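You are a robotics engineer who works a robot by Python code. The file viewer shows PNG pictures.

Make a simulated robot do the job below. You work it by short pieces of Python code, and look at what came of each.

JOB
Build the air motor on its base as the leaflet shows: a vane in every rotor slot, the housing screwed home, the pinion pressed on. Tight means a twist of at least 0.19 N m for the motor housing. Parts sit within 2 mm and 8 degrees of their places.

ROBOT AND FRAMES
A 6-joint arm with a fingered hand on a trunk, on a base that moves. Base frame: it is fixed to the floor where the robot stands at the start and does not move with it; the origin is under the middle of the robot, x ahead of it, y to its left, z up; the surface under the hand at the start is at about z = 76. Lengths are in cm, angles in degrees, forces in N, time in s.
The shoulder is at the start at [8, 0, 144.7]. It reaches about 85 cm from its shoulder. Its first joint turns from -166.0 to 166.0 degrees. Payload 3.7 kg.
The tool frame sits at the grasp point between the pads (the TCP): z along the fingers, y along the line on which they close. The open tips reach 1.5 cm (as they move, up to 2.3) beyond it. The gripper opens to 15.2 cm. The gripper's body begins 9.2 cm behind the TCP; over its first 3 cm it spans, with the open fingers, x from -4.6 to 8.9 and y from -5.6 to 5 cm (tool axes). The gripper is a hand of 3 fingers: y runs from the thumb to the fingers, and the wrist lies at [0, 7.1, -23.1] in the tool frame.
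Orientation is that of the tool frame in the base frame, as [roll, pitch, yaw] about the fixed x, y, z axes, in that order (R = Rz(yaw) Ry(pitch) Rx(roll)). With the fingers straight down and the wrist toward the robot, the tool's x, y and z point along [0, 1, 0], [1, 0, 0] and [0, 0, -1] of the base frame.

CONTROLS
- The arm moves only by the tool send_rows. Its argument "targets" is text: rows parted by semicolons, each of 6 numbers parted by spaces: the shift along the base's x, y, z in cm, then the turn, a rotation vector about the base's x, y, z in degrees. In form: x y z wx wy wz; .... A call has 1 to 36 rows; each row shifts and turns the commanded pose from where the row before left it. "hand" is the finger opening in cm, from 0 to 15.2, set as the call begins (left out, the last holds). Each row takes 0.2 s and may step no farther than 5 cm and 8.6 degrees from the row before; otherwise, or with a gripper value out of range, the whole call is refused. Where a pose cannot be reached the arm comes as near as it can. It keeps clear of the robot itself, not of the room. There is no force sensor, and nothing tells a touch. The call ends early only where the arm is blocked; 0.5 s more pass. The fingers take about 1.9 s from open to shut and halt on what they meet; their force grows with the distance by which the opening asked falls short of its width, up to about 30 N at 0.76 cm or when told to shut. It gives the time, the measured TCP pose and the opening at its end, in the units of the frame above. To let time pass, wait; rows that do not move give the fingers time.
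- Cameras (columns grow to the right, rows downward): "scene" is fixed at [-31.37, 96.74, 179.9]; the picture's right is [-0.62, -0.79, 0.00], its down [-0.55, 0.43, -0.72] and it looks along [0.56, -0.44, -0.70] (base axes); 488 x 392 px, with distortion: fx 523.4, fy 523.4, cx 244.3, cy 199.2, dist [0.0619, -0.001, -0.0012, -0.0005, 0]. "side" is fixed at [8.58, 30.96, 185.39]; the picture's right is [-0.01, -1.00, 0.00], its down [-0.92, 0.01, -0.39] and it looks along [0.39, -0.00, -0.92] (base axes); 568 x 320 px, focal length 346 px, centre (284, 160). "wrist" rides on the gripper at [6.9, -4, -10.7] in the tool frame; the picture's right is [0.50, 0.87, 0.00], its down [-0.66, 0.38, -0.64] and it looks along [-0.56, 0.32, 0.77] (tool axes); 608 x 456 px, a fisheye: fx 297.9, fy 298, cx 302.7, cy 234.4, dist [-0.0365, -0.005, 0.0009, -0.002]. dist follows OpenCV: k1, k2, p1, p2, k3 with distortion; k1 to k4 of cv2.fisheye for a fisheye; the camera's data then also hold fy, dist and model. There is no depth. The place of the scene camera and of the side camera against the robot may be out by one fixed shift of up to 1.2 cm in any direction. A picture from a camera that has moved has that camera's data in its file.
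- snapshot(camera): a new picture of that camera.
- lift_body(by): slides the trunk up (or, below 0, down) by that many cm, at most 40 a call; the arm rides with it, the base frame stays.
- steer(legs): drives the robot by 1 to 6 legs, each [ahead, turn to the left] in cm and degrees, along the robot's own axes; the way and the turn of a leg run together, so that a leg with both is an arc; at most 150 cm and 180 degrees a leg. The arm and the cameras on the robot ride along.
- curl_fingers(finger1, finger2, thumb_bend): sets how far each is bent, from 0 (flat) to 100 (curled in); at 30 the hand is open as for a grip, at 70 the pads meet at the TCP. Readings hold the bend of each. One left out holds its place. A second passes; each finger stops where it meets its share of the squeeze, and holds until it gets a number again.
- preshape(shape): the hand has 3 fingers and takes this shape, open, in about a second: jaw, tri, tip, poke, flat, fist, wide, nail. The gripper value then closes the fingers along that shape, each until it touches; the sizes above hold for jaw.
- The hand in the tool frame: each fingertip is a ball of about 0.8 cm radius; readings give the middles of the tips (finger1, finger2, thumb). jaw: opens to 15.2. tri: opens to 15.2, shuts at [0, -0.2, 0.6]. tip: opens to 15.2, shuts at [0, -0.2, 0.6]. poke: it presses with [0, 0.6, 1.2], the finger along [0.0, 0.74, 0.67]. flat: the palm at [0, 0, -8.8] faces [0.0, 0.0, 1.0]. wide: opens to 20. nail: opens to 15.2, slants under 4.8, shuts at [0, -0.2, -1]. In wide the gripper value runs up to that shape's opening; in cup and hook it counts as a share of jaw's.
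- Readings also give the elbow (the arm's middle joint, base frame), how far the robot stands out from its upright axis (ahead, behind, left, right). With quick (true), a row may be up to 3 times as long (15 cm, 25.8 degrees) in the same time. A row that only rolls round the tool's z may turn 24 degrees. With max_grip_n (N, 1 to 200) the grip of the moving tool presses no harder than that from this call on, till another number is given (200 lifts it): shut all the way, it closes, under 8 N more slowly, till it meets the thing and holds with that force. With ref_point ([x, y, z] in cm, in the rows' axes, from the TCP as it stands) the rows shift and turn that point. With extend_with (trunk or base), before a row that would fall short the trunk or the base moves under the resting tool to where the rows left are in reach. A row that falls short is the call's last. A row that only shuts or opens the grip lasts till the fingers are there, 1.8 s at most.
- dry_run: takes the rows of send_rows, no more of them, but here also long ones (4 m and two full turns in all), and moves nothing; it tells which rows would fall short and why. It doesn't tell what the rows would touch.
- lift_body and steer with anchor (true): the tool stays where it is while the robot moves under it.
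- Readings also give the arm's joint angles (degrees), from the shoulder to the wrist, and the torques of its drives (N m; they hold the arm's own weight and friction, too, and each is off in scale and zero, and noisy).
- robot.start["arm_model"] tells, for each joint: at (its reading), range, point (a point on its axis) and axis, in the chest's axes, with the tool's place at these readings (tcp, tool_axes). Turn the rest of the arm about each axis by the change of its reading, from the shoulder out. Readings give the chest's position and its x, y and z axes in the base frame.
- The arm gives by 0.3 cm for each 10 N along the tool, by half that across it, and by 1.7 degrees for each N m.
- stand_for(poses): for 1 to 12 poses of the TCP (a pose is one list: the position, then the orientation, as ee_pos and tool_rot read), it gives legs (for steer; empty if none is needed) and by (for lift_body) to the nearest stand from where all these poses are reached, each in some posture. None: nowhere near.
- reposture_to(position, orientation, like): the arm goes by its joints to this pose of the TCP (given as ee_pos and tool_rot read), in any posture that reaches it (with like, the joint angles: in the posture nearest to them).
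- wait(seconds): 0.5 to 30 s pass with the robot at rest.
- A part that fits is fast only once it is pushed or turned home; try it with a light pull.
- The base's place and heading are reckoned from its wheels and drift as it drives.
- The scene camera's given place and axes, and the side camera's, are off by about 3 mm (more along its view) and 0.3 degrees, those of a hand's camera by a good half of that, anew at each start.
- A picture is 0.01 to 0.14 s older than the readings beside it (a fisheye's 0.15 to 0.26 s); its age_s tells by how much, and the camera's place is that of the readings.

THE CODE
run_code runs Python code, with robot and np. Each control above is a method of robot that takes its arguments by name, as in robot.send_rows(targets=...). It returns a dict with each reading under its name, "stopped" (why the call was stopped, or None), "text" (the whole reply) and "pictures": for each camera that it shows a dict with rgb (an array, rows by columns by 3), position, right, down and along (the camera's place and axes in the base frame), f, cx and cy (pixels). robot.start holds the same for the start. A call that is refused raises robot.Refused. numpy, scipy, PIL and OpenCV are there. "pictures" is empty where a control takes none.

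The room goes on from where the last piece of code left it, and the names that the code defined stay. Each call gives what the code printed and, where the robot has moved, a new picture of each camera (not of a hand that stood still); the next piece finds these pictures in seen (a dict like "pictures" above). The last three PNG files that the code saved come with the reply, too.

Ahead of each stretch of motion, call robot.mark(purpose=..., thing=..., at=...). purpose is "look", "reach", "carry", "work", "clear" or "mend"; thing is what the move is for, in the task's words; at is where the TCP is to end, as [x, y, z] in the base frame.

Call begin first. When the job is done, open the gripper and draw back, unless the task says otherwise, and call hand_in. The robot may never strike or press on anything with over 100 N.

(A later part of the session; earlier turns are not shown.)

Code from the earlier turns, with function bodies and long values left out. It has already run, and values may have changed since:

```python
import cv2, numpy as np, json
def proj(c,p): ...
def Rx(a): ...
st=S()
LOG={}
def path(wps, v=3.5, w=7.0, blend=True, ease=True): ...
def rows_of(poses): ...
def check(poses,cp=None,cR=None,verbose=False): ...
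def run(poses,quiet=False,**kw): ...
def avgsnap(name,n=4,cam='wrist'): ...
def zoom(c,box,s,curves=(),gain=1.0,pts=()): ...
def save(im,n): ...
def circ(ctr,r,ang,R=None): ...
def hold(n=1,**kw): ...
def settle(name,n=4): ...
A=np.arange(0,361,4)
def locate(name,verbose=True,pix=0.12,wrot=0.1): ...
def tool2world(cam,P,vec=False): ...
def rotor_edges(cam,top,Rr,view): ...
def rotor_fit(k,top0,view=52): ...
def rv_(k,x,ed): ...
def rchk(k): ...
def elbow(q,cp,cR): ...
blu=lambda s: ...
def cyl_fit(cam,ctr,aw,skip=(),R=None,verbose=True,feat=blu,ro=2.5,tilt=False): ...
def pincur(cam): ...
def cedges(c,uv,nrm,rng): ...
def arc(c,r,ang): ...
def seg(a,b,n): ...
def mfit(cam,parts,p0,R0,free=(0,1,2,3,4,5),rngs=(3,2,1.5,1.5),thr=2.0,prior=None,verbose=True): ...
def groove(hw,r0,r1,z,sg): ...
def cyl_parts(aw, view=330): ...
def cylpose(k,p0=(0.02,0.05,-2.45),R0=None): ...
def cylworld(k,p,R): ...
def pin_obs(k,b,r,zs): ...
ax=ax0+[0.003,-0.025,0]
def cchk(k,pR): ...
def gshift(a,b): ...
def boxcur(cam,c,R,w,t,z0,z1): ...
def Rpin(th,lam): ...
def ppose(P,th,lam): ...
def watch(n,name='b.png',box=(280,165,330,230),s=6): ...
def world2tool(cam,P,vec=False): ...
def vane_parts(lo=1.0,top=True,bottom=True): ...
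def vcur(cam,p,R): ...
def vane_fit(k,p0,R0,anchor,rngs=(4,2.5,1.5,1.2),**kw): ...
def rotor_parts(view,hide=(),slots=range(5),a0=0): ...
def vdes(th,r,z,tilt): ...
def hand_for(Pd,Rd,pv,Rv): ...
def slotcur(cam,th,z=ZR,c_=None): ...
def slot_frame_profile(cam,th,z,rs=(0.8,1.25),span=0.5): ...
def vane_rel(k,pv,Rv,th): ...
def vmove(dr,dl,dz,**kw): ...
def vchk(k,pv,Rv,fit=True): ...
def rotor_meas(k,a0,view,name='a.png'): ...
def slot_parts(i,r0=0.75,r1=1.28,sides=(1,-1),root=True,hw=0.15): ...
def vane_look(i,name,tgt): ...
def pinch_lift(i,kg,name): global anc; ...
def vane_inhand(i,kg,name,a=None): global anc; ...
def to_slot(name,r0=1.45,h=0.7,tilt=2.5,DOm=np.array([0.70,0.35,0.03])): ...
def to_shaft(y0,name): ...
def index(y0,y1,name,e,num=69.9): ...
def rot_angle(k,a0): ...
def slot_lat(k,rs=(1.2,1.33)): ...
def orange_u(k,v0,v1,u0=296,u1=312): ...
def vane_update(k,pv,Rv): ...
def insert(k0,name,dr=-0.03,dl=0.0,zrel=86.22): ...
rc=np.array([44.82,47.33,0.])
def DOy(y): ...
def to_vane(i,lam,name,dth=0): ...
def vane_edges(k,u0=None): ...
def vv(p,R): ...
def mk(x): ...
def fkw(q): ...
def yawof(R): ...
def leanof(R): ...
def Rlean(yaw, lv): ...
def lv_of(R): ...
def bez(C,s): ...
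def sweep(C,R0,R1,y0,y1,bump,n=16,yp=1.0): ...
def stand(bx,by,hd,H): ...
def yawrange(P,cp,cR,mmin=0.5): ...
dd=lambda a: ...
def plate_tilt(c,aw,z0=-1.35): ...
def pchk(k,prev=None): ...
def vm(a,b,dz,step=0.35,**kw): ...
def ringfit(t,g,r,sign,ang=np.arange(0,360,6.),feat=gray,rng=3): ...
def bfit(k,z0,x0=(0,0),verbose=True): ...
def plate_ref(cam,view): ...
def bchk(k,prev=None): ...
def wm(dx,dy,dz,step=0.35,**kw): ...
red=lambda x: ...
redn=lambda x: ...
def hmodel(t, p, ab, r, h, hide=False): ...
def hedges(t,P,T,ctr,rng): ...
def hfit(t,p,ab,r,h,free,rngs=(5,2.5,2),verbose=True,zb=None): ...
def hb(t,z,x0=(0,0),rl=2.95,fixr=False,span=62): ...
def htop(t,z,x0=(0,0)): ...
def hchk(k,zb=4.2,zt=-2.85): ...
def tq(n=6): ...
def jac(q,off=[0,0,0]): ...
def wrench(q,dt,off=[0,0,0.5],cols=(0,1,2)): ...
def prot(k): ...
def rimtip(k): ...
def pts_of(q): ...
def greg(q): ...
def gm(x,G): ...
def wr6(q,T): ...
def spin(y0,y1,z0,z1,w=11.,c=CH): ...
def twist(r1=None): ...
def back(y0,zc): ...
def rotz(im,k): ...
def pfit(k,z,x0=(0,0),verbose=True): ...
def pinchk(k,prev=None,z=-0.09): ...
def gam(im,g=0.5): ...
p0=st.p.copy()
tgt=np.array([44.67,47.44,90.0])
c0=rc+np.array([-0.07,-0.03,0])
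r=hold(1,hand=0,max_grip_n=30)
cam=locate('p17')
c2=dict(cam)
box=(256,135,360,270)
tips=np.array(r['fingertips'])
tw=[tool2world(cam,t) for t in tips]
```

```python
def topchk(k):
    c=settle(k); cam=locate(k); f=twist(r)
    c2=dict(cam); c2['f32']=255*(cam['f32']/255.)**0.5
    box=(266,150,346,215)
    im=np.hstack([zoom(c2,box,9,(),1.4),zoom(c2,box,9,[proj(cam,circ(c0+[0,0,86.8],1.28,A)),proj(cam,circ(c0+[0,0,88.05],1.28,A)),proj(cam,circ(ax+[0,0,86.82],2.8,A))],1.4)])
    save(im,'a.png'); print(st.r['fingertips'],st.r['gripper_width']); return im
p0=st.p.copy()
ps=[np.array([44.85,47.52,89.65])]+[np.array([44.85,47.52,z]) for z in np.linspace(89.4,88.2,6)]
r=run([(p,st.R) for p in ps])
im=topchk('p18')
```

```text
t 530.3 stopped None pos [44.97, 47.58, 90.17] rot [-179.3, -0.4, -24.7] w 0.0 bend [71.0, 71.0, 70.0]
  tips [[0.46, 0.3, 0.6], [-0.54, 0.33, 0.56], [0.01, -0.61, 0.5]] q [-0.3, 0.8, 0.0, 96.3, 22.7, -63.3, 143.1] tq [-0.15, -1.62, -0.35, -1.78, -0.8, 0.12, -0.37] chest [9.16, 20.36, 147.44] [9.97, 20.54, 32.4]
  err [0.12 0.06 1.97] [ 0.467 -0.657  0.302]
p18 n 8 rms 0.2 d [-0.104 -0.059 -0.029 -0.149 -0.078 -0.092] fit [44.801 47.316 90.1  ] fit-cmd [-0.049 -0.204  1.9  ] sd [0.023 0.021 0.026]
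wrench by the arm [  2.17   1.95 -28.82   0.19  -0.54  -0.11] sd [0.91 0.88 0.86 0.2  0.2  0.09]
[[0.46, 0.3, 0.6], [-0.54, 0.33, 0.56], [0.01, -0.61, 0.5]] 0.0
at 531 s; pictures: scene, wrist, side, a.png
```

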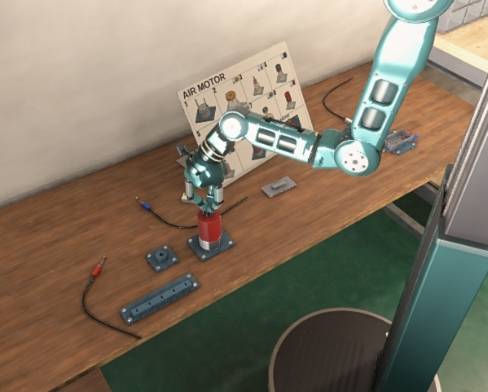

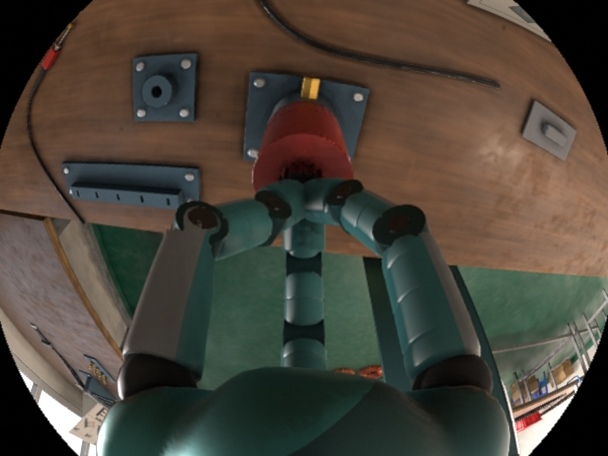

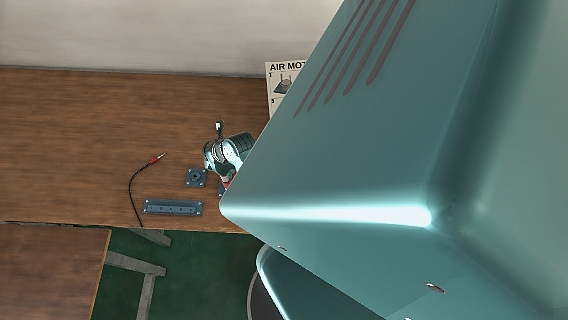

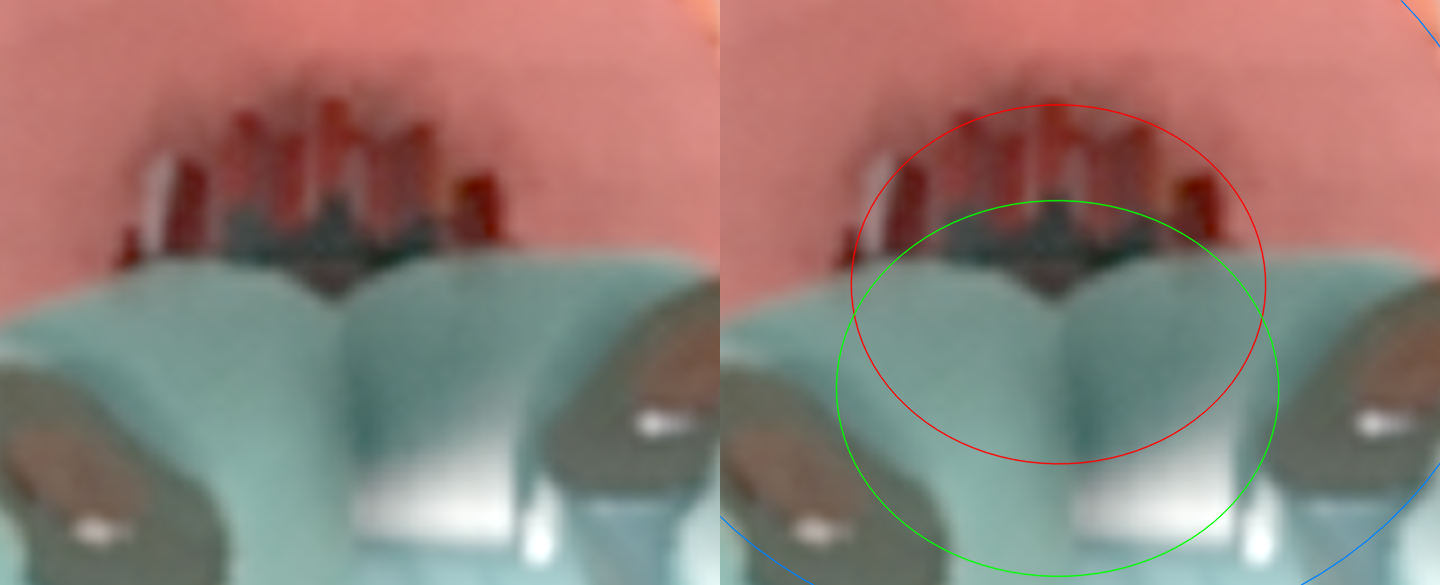

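```python
im0=im
r=wm(0,0,-0.7,step=0.15)
im=topchk('p19'); save(np.vstack([im0,im]),'a.png')
```

```text
t 531.9 stopped None pos [44.98, 47.59, 90.14] rot [-179.3, -0.7, -24.8] w 0.0 bend [71.0, 71.0, 70.0]
  tips [[0.46, 0.3, 0.6], [-0.54, 0.33, 0.56], [0.01, -0.61, 0.5]] q [-0.4, 0.9, 0.0, 95.8, 22.7, -62.8, 143.1] tq [-1.03, -7.14, -0.41, -5.5, -1.21, 0.05, -0.44] chest [9.03, 20.11, 147.4] [9.97, 20.54, 32.4]
  err [0.13 0.07 2.64] [ 0.34  -0.93   0.204]
p19 n 8 rms 0.23 d [-0.036 -0.008 -0.049 -0.051  0.006 -0.048] fit [44.825 47.346 90.056] fit-cmd [-0.025 -0.174  2.556] sd [0.021 0.018 0.026]
wrench by the arm [  2.51   4.42 -43.81   0.23  -0.96  -0.24] sd [0.91 0.88 0.86 0.2  0.2  0.09]
[[0.46, 0.3, 0.6], [-0.54, 0.33, 0.56], [0.01, -0.61, 0.5]] 0.0
at 532 s; pictures: scene, wrist, side, a.png
```

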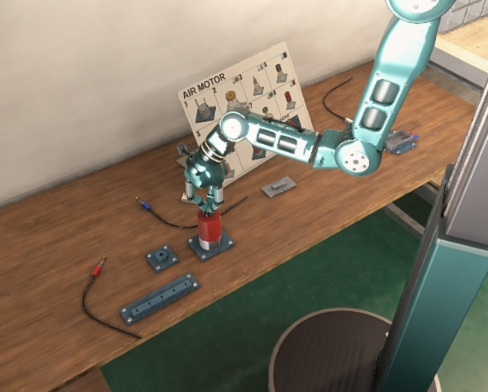

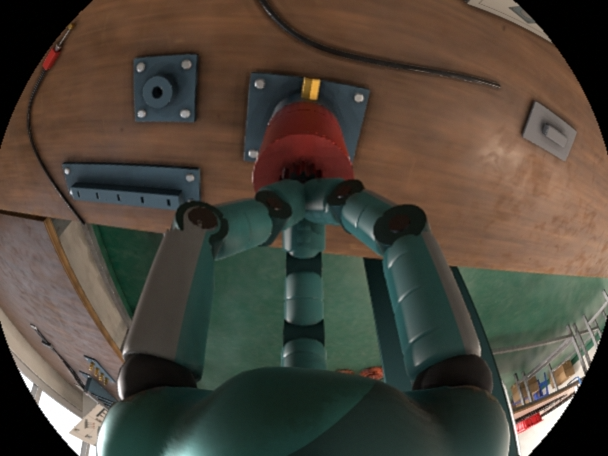

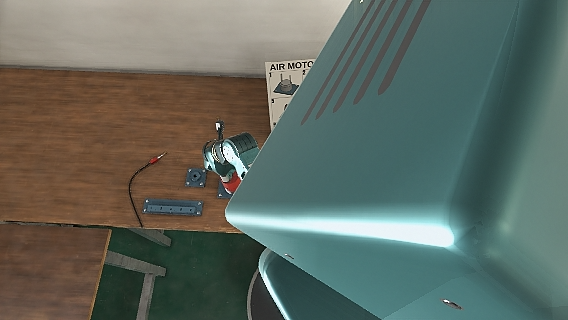

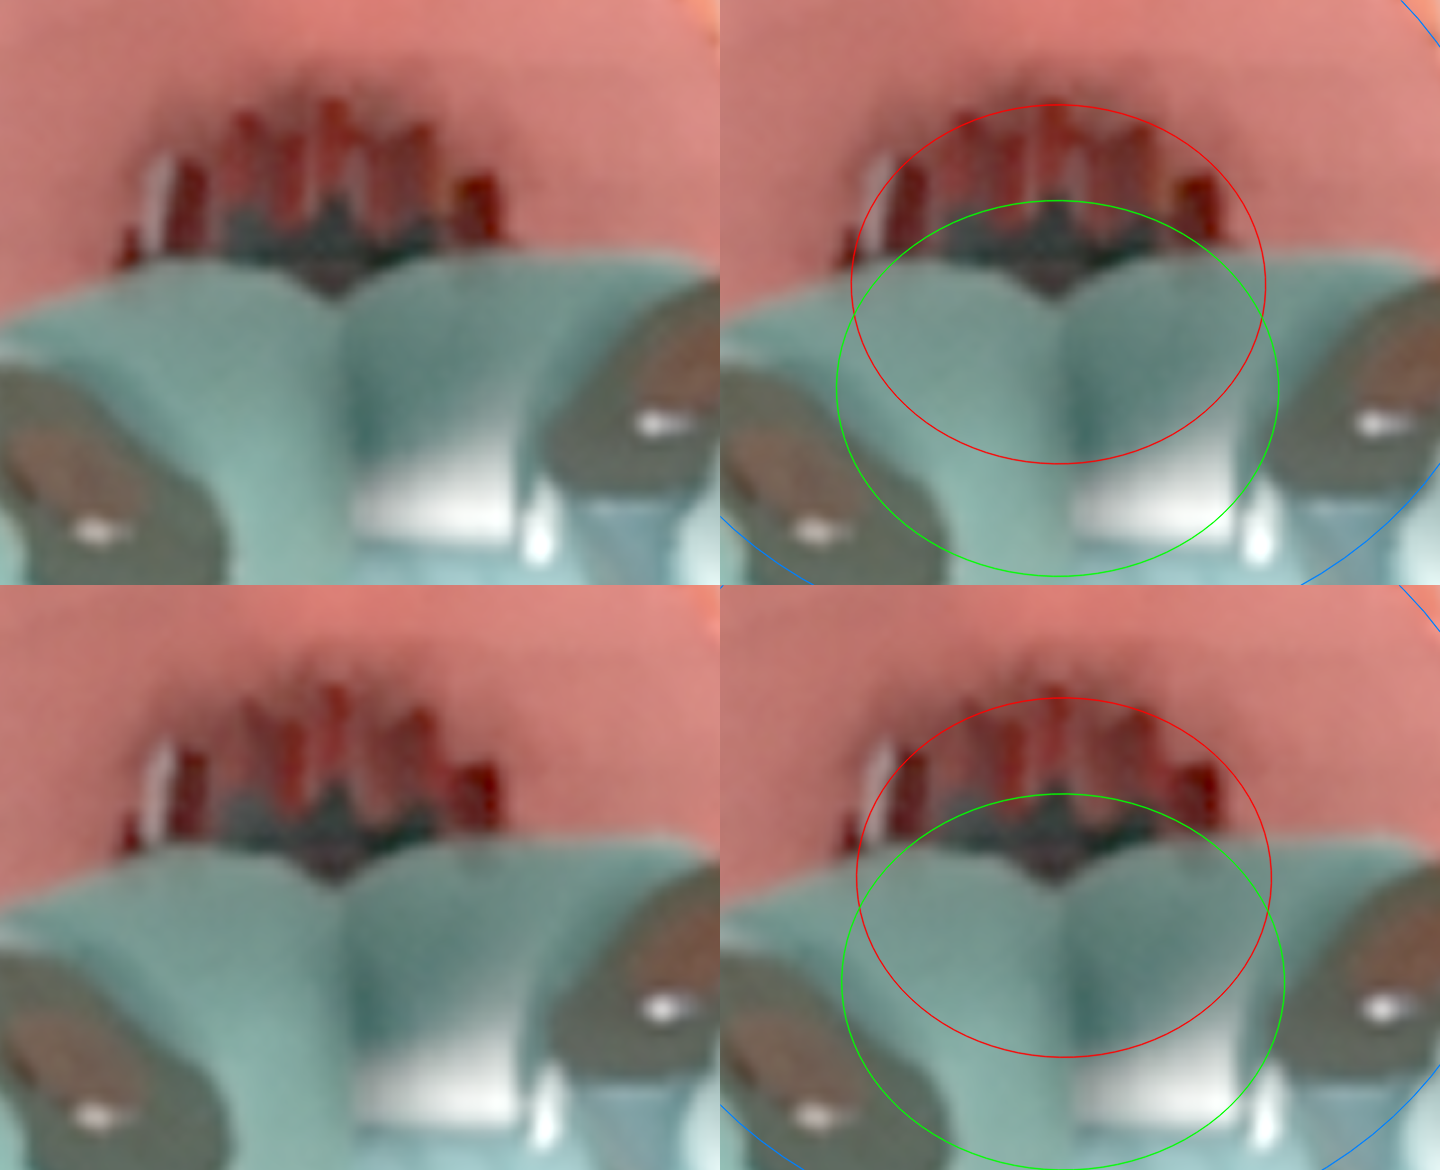

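```python
robot.mark(purpose='reach',thing='pinion',at=[44.86,47.64,87.9])
r=wm(0,0.05,90.0-st.p[2],step=0.5)
r=hold(1,hand=3.2)
c=settle('p20'); cam=locate('p20')
def zz(k,box=(276,155,334,220),s=13):
    c2=dict(LOG[k]); c2['f32']=255*(c2['f32']/255.)**0.6
    return zoom(c2,box,s,(),1.5)
save(np.hstack([zz('p16'),zz('p20')]),'a.png')
```

```text
t 534.6 stopped None pos [44.8, 47.68, 90.57] rot [179.9, -0.1, -24.6] w 0.0 bend [71.0, 71.0, 70.0]
  tips [[0.46, 0.3, 0.6], [-0.54, 0.33, 0.56], [0.01, -0.61, 0.5]] q [-0.3, 0.7, 0.0, 97.6, 22.5, -64.8, 143.8] tq [0.1, 9.39, -0.36, 5.37, 0.49, 0.64, -0.12] chest [9.6, 20.63, 147.34] [9.97, 20.54, 32.4]
  err [-0.05  0.11  0.57] [-0.133 -0.049  0.4  ]
t 535.6 stopped None pos [44.81, 47.69, 90.56] rot [179.9, -0.1, -24.6] w 3.09 bend [62.0, 62.0, 62.0]
  tips [[2.1, 1.16, 0.61], [-2.09, 1.14, 0.63], [0.0, -2.35, 0.62]] q [-0.3, 0.7, 0.0, 97.6, 22.5, -64.8, 143.8] tq [0.26, 8.88, -0.45, 5.36, 0.43, 0.55, -0.12] chest [9.6, 20.63, 147.34] [9.97, 20.54, 32.4]
  err [-0.04  0.12  0.56] [-0.133 -0.049  0.4  ]
p20 n 8 rms 0.24 d [ 0.074  0.028 -0.062 -0.03   0.013 -0.104] fit [44.88  47.468 90.399] fit-cmd [ 0.03  -0.102  0.399] sd [0.023 0.019 0.024]
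at 536 s; pictures: scene, wrist, side, a.png
```

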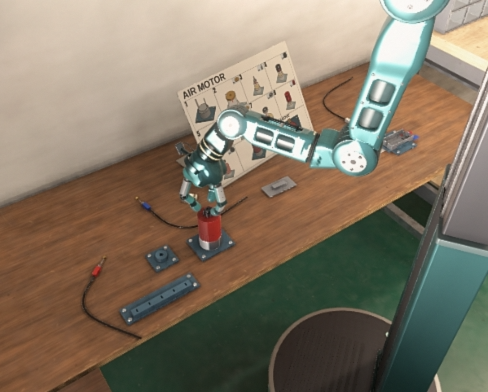

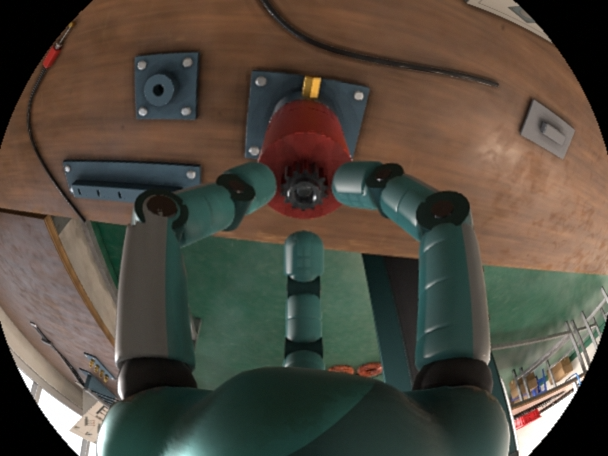

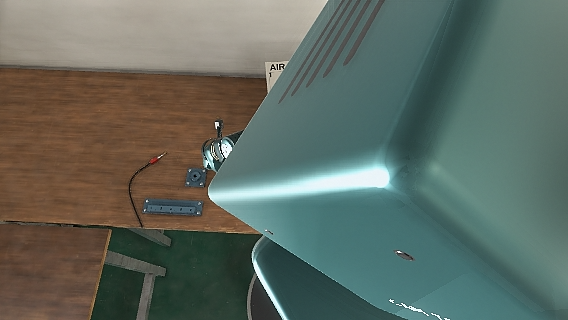

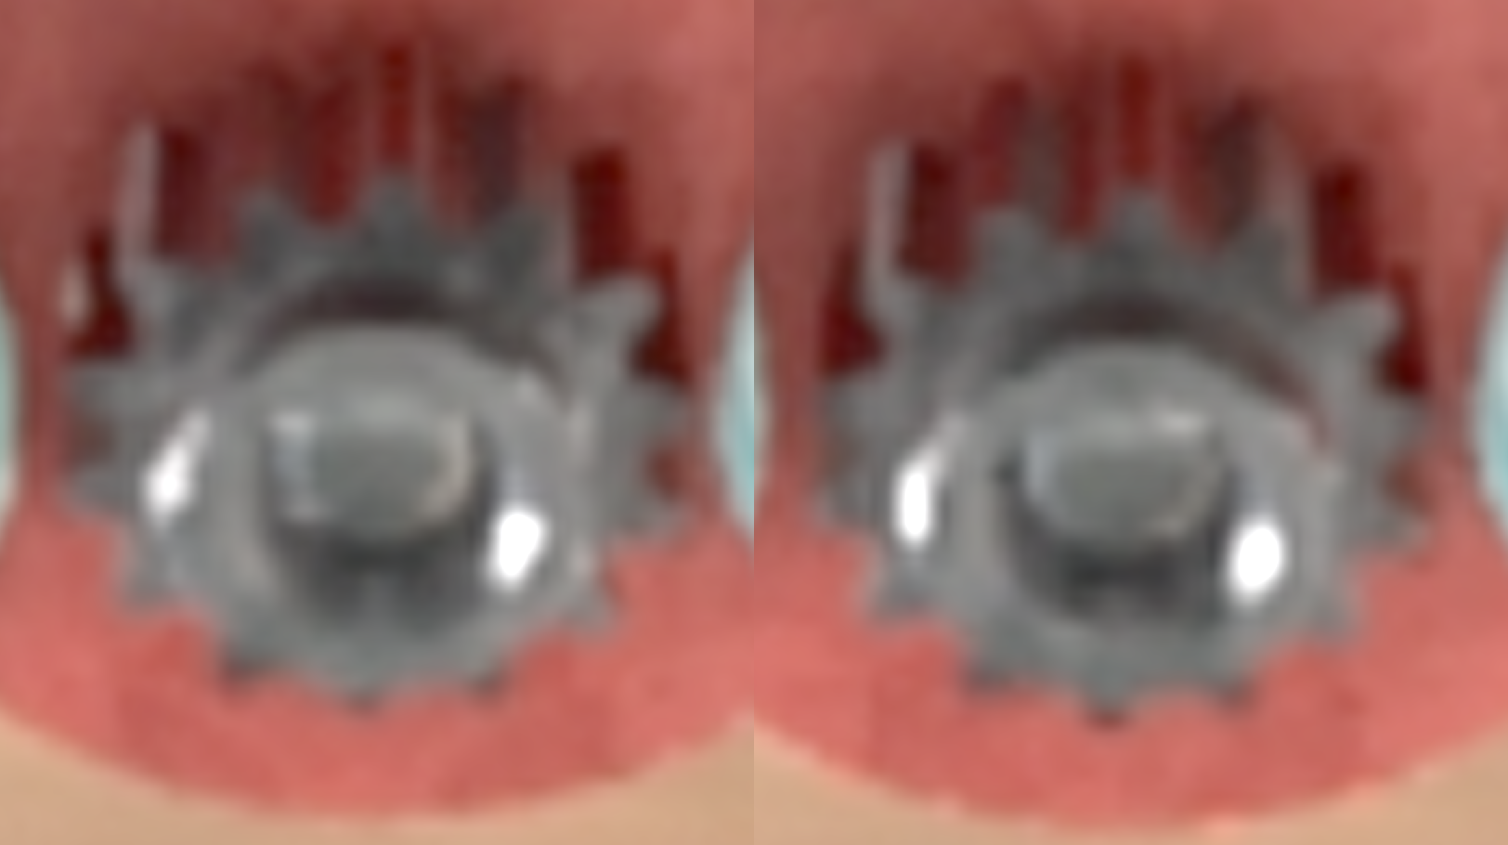

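```python
def big(k,cx,cy,ang,s=36,n=760):
    im=LOG[k]['f32']
    M=cv2.getRotationMatrix2D((cx,cy),ang,s); M[:,2]+=np.array([n/2-cx,n/2-cy])
    o=cv2.warpAffine(im,M,(n,n),flags=cv2.INTER_LANCZOS4)
    return np.clip(o*2.0,0,255).astype(np.uint8)
save(np.hstack([big('leaf',299.5,37.5,223,24),big('leaf2',312,42.5,223,24)]),'a.png')
np.set_printoptions(linewidth=200)
print(np.round(LOG['leaf']['f32'][32:48,289:305,1]).astype(int))
print(np.round(LOG['leaf2']['f32'][37:53,301:317,1]).astype(int))
```

```text
[[ 46  46  47  49  47  44  44  52  58  58  52  54  58  57  50  47]
 [ 46  48  49  47  43  42  49  58  59  54  57  62  60  51  46  51]
 [ 53  49  48  44  42  46  50  55  52  54  62  62  52  49  60  72]
 [ 71  49  44  44  49  56  56  54  52  54  56  51  49  60  76  76]
 [101  59  45  47  52  54  54  54  54  54  52  50  58  71  74  67]
 [138  85  50  46  49  52  54  51  52  54  54  60  66  67  64  65]
 [168 128  74  48  56  66  67  56  50  51  57  71  70  60  57  59]
 [177 165 106  61  61  74  80  74  63  50  51  60  66  63  58  56]
 [176 172 128  74  51  59  68  68  69  55  48  52  62  64  60  64]
 [174 175 156 103  56  45  52  54  56  47  48  54  59  61  64  70]
 [172 175 172 141  94  55  44  47  49  46  49  57  58  58  62  63]
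 [172 173 174 170 140  99  67  50  48  46  50  53  57  62  61  51]
 [172 172 173 175 170 154 127 100  86  79  64  52  49  52  52  48]
 [173 172 172 171 173 172 167 158 148 138 113  86  64  52  47  47]
 [174 172 171 172 171 172 173 173 172 170 163 147 122  95  77  64]
 [164 174 173 172 172 171 171 171 171 172 172 171 166 159 146 126]]
[[ 44  43  44  44  40  37  40  50  54  51  50  54  58  52  41  42]
 [ 49  44  44  42  37  40  44  50  51  48  53  59  54  44  46  57]
 [ 66  45  42  39  40  45  46  48  47  48  53  53  44  46  61  70]
 [ 92  53  41  41  48  48  50  49  48  50  48  44  46  61  70  65]
 [121  76  43  40  44  45  46  47  49  49  49  50  54  68  64  60]
 [148 111  63  41  46  54  56  49  45  47  51  56  58  58  56  57]
 [160 142 100  52  50  67  74  65  52  46  47  56  66  58  52  50]
 [162 160 131  70  41  56  67  69  64  53  46  51  61  59  57  56]
 [161 161 141  91  46  45  55  54  53  50  44  46  53  56  56  60]
 [160 161 155 126  73  43  43  45  45  43  41  46  50  55  62  63]
 [158 160 161 153 120  75  46  40  42  42  41  46  50  56  56  52]
 [160 159 160 162 156 126  92  68  58  53  48  46  49  55  57  51]
 [160 159 160 161 162 159 149 129 110  96  78  58  46  43  43  44]
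 [160 160 159 159 159 161 160 158 155 149 133 107  81  64  53  47]
 [156 161 159 158 159 159 159 158 159 160 158 150 134 117  98  77]
 [136 153 160 160 158 158 158 158 158 159 159 158 157 154 145 131]]
at 536 s; pictures: a.png
```

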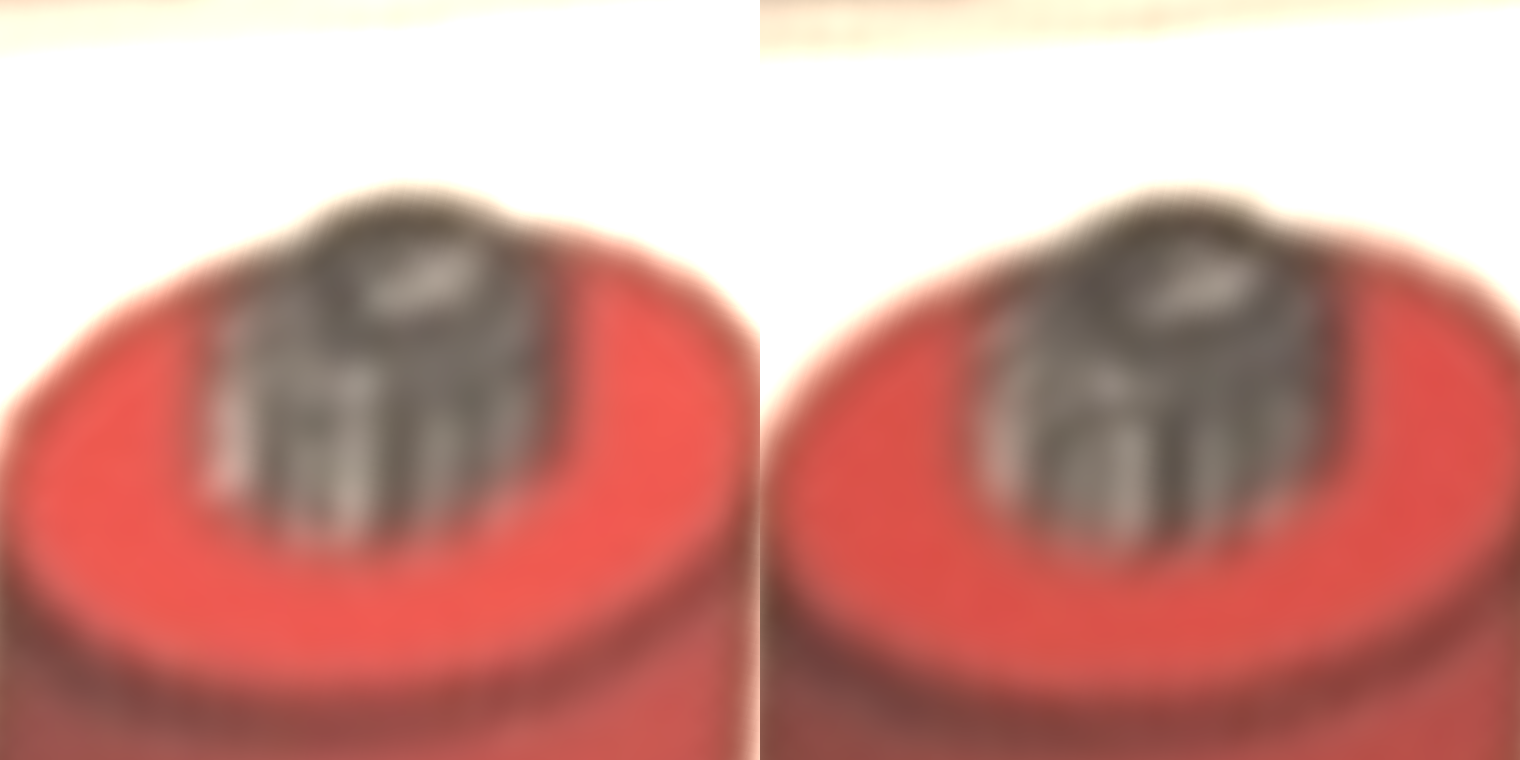

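```python
robot.mark(purpose='reach',thing='pinion',at=[44.85,47.61,87.85])
r=wm(0,0.04,87.85-st.p[2],step=0.6)
r=hold(1,hand=0,max_grip_n=10)
c=avgsnap('p21',4); cam=locate('p21'); f=twist(r)
robot.mark(purpose='work',thing='pinion',at=[44.85,47.61,88.25])
r=wm(0,0,0.36,step=0.12)
g=pinchk('p22','p21',z=-0.1)
save(np.hstack([zoom(LOG[k],(270,165,345,250),7,(),2.4) for k in ['p21','p22']]),'b.png')
```

```text
t 537.3 stopped None pos [45.08, 47.74, 88.33] rot [-180.0, -0.2, -24.6] w 3.19 bend [62.0, 62.0, 62.0]
  tips [[2.1, 1.16, 0.61], [-2.09, 1.14, 0.63], [0.0, -2.35, 0.62]] q [-0.3, 0.8, 0.0, 92.9, 23.4, -60.5, 141.7] tq [0.08, 7.27, -0.33, 5.19, 0.47, 0.47, -0.13] chest [9.59, 20.62, 147.35] [9.97, 20.54, 32.4]
  err [0.23 0.13 0.48] [-0.084 -0.182  0.4  ]
t 538.0 stopped None pos [44.91, 47.81, 88.58] rot [-179.8, -0.1, -24.7] w 1.75 bend [64.0, 63.0, 66.0]
  tips [[1.71, 0.96, 0.75], [-1.85, 0.98, 0.69], [0.0, -1.86, 0.74]] q [-0.3, 0.8, 0.0, 93.1, 23.5, -60.5, 141.7] tq [0.45, 5.75, -0.28, 4.18, 0.14, -0.05, -0.07] chest [9.57, 20.62, 147.35] [9.97, 20.54, 32.4]
  err [0.06 0.2  0.73] [ 0.139 -0.175  0.3  ]
p21 n 9 rms 0.2 d [ 0.071 -0.111 -0.102 -0.166 -0.089 -0.066] fit [44.871 47.417 88.372] fit-cmd [ 0.021 -0.193  0.522] sd [0.02  0.015 0.026]
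wrench by the arm [-1.51 -2.2  -3.26  0.11 -0.04  0.01] sd [0.91 0.89 0.89 0.2  0.2  0.09]
t 538.8 stopped None pos [44.9, 47.76, 88.54] rot [179.9, -0.1, -24.6] w 2.13 bend [65.0, 65.0, 64.0]
  tips [[1.46, 0.86, 0.63], [-1.71, 1.02, 0.57], [0.04, -1.78, 0.63]] q [-0.3, 0.9, 0.0, 93.1, 23.3, -60.9, 141.9] tq [-0.51, 12.06, -0.35, 6.84, 0.59, 0.74, -0.07] chest [9.64, 20.63, 147.33] [9.97, 20.54, 32.4]
  err [0.05 0.15 0.33] [-0.133 -0.049  0.4  ]
p22 n 9 rms 0.27 d [ 0.039 -0.052 -0.082 -0.136 -0.12  -0.121] fit [44.878 47.462 88.469] fit-cmd [ 0.028 -0.148  0.259] sd [0.023 0.016 0.026]
p22 bore centre [-0.184  0.153 -0.1  ] r 0.466
top off [-0.173  0.071 88.569] bottom off [-0.168  0.065 86.869] shift [-0.11  0.73]
wrench by the arm [ 0.93  1.42  4.16 -0.18  0.15  0.01] sd [0.91 0.89 0.89 0.2  0.2  0.09]
at 539 s; pictures: scene, wrist, side, a.png, b.png
```

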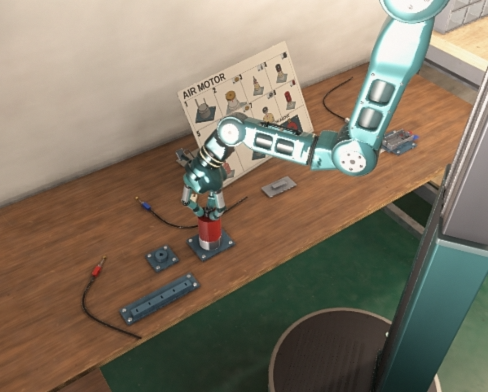

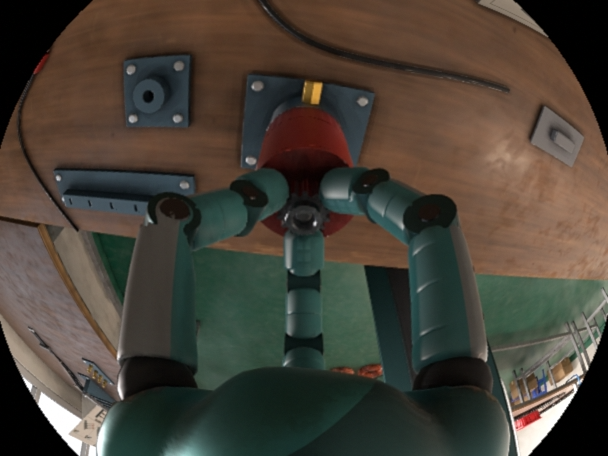

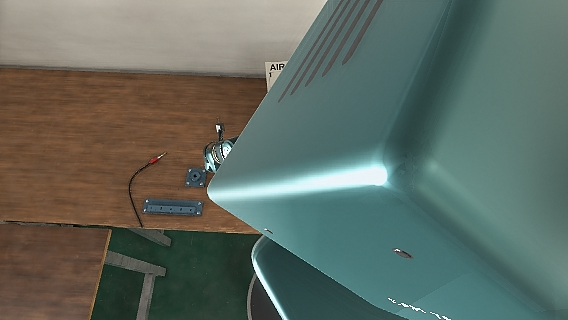

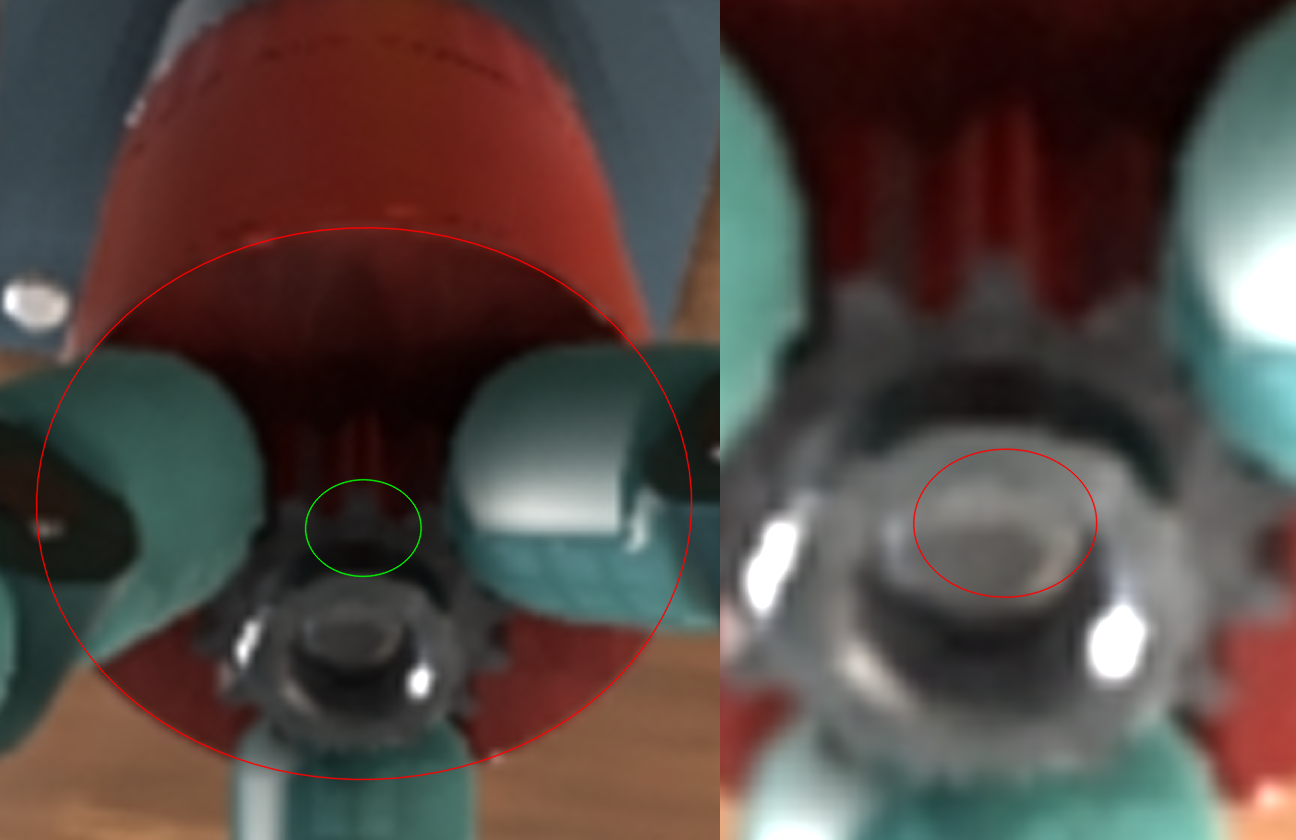

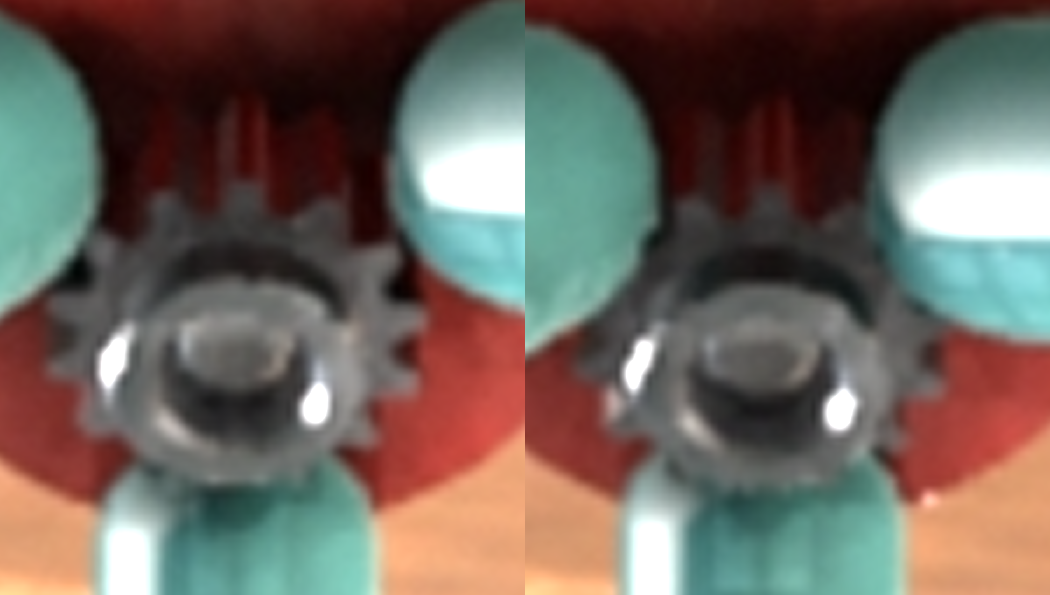

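```python
r=wm(-0.02,-0.02,0.27,step=0.1)
g=pinchk('p23','p22',z=-0.05)
save(np.hstack([zoom(LOG[k],(270,165,345,250),7,(),2.4) for k in ['p21','p22','p23']]),'b.png')
```

```text
t 540.2 stopped None pos [44.89, 47.73, 88.67] rot [179.9, -0.1, -24.6] w 2.09 bend [65.0, 64.0, 65.0]
  tips [[1.46, 0.86, 0.63], [-1.71, 1.02, 0.57], [0.04, -1.78, 0.63]] q [-0.3, 0.8, 0.0, 93.5, 23.3, -61.3, 142.0] tq [0.1, 13.71, -0.26, 8.14, 0.95, 1.07, -0.06] chest [9.72, 20.69, 147.25] [9.97, 20.54, 32.4]
  err [0.06 0.14 0.19] [-0.133 -0.049  0.4  ]
p23 n 9 rms 0.24 d [ 0.001 -0.081 -0.076  0.048 -0.1   -0.108] fit [44.859 47.419 88.536] fit-cmd [ 0.029 -0.171  0.056] sd [0.021 0.014 0.025]
p23 bore centre [-0.145  0.12  -0.05 ] r 0.455
top off [-0.143  0.041 88.585] bottom off [-0.14   0.039 86.885] shift [ 0.37 -1.13]
wrench by the arm [ 2.29  2.    8.13 -0.12  0.36  0.09] sd [0.91 0.89 0.89 0.2  0.2  0.09]
at 541 s; pictures: scene, wrist, side, a.png, b.png
```

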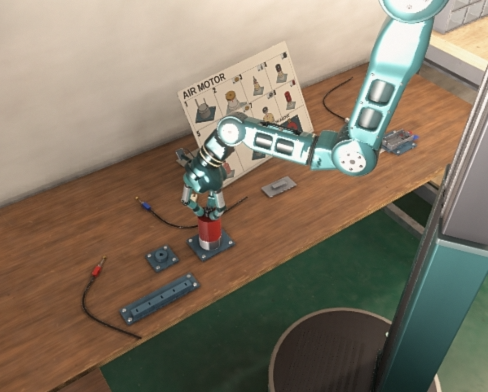

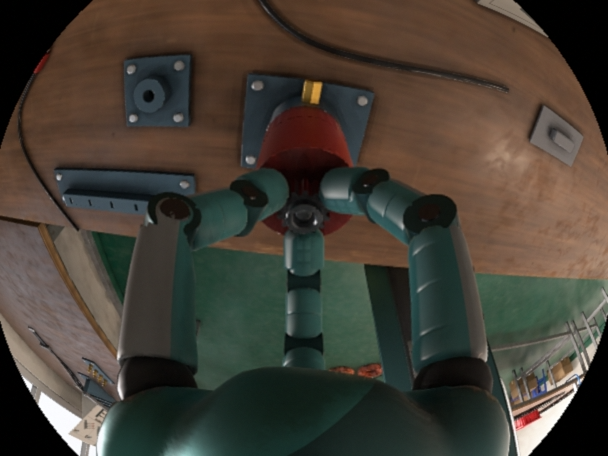

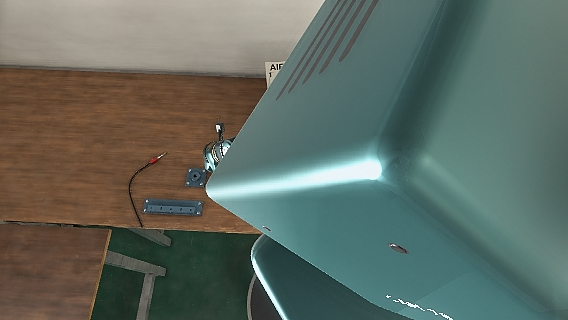

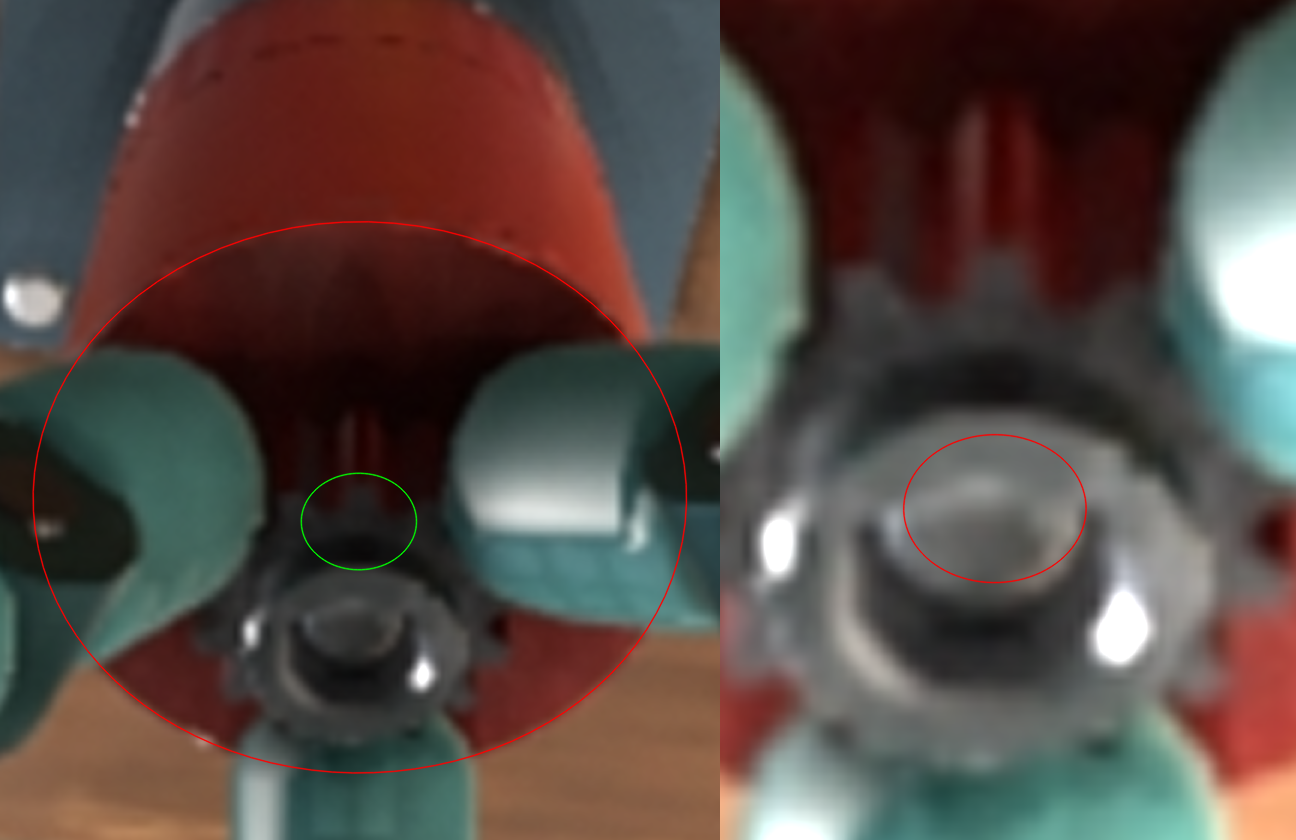

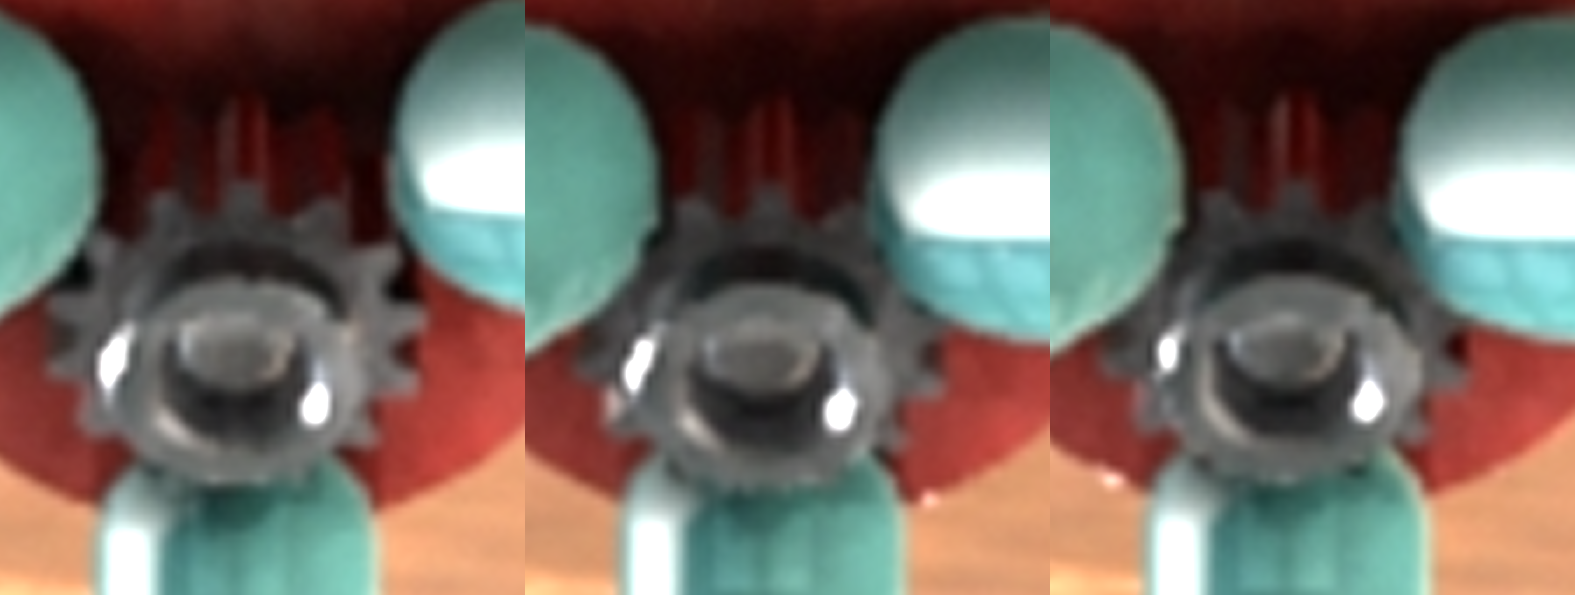

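```python
for j in robot.start['arm_model']['joints'] if 'joints' in robot.start['arm_model'] else robot.start['arm_model']:
    print(j)
p0=st.p.copy()
way=[(p0+[0,0,3.5],st.R),(p0+[1.0,0.0,13.5],st.R)]
ps=path(way,v=2.5)
print(len(ps)); print(robot.dry_run(targets=rows_of(ps))['text'])
```

```text
at
range
point
axis
slides
tcp
tool_axes
7
every row is in reach
fingertips at the last pose, as now bent (base frame): [[46.8, 46.3, 102.0], [43.9, 47.6, 102.0], [46.6, 49.4, 102.0]]
at 541 s; pictures: scene, wrist, side
```

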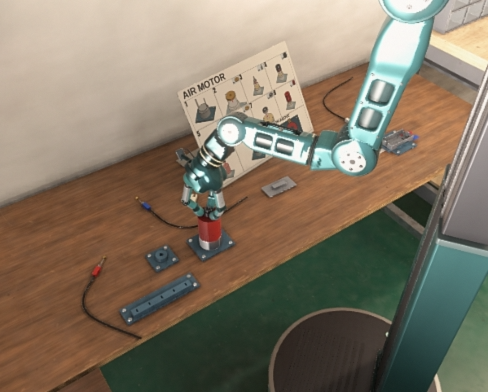

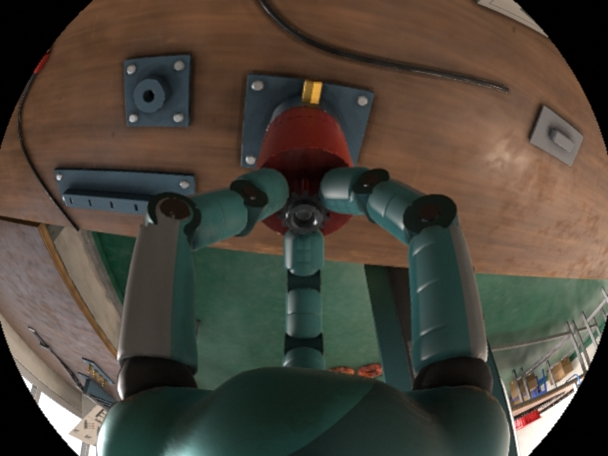

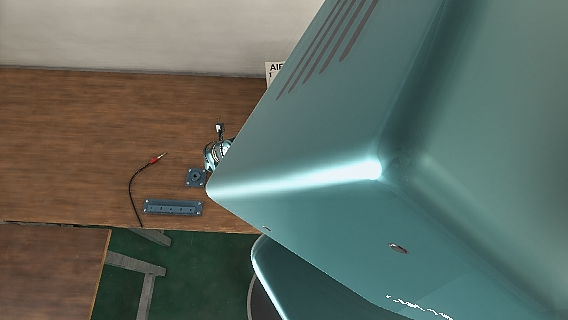

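```python
print(check(ps))
robot.mark(purpose='clear',thing='pinion',at=[round(float(v),1) for v in ps[-1][0]])
r=run([(st.p+[0,0,-0.2],st.R),(st.p+[0,0,-0.2],st.R)],hand=3.6)
ps=path(way,v=2.5)
r=run(ps,hand=9)
c=settle('fin'); cam=locate('fin')
save(zoom(c,(0,0,608,456),2),'a.png')
sc=avgsnap('finscene',6,'scene'); save(zoom(sc,(60,170,330,350),5),'b.png')
save(zoom(c,(260,60,350,150),10,(),1.5),'c.png')
```

```text
19.495450122551006
t 541.6 stopped None pos [44.9, 47.78, 88.82] rot [-179.9, 0.0, -24.6] w 3.11 bend [62.0, 61.0, 62.0]
  tips [[2.1, 1.13, 0.63], [-2.15, 1.27, 0.59], [0.01, -2.46, 0.62]] q [-0.4, 0.7, 0.0, 93.9, 23.2, -61.2, 142.2] tq [0.19, 8.25, -0.18, 5.26, 0.48, 0.58, -0.15] chest [9.53, 20.7, 147.35] [9.97, 20.54, 32.4]
  err [0.07 0.19 0.54] [ 0.091 -0.042  0.4  ]
t 543.7 stopped None pos [45.87, 47.77, 102.53] rot [-179.9, 0.0, -24.6] w 8.95 bend [47.0, 47.0, 46.0]
  tips [[4.6, 2.62, 0.66], [-4.64, 2.64, 0.63], [0.05, -5.26, 0.64]] q [0.7, 6.7, 0.0, 117.2, 20.9, -88.9, 152.4] tq [0.03, 10.88, -0.26, 5.02, 0.35, 0.57, -0.08] chest [9.52, 20.7, 147.34] [9.97, 20.54, 32.4]
  err [0.04 0.18 0.55] [ 0.091 -0.042  0.4  ]
fin n 10 rms 0.17 d [-0.001 -0.044 -0.154 -0.118 -0.072 -0.091] fit [ 45.836  47.376 102.267] fit-cmd [ 0.006 -0.214  0.287] sd [0.044 0.039 0.038]
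at 544 s; pictures: scene, wrist, side, a.png, b.png, c.png
```

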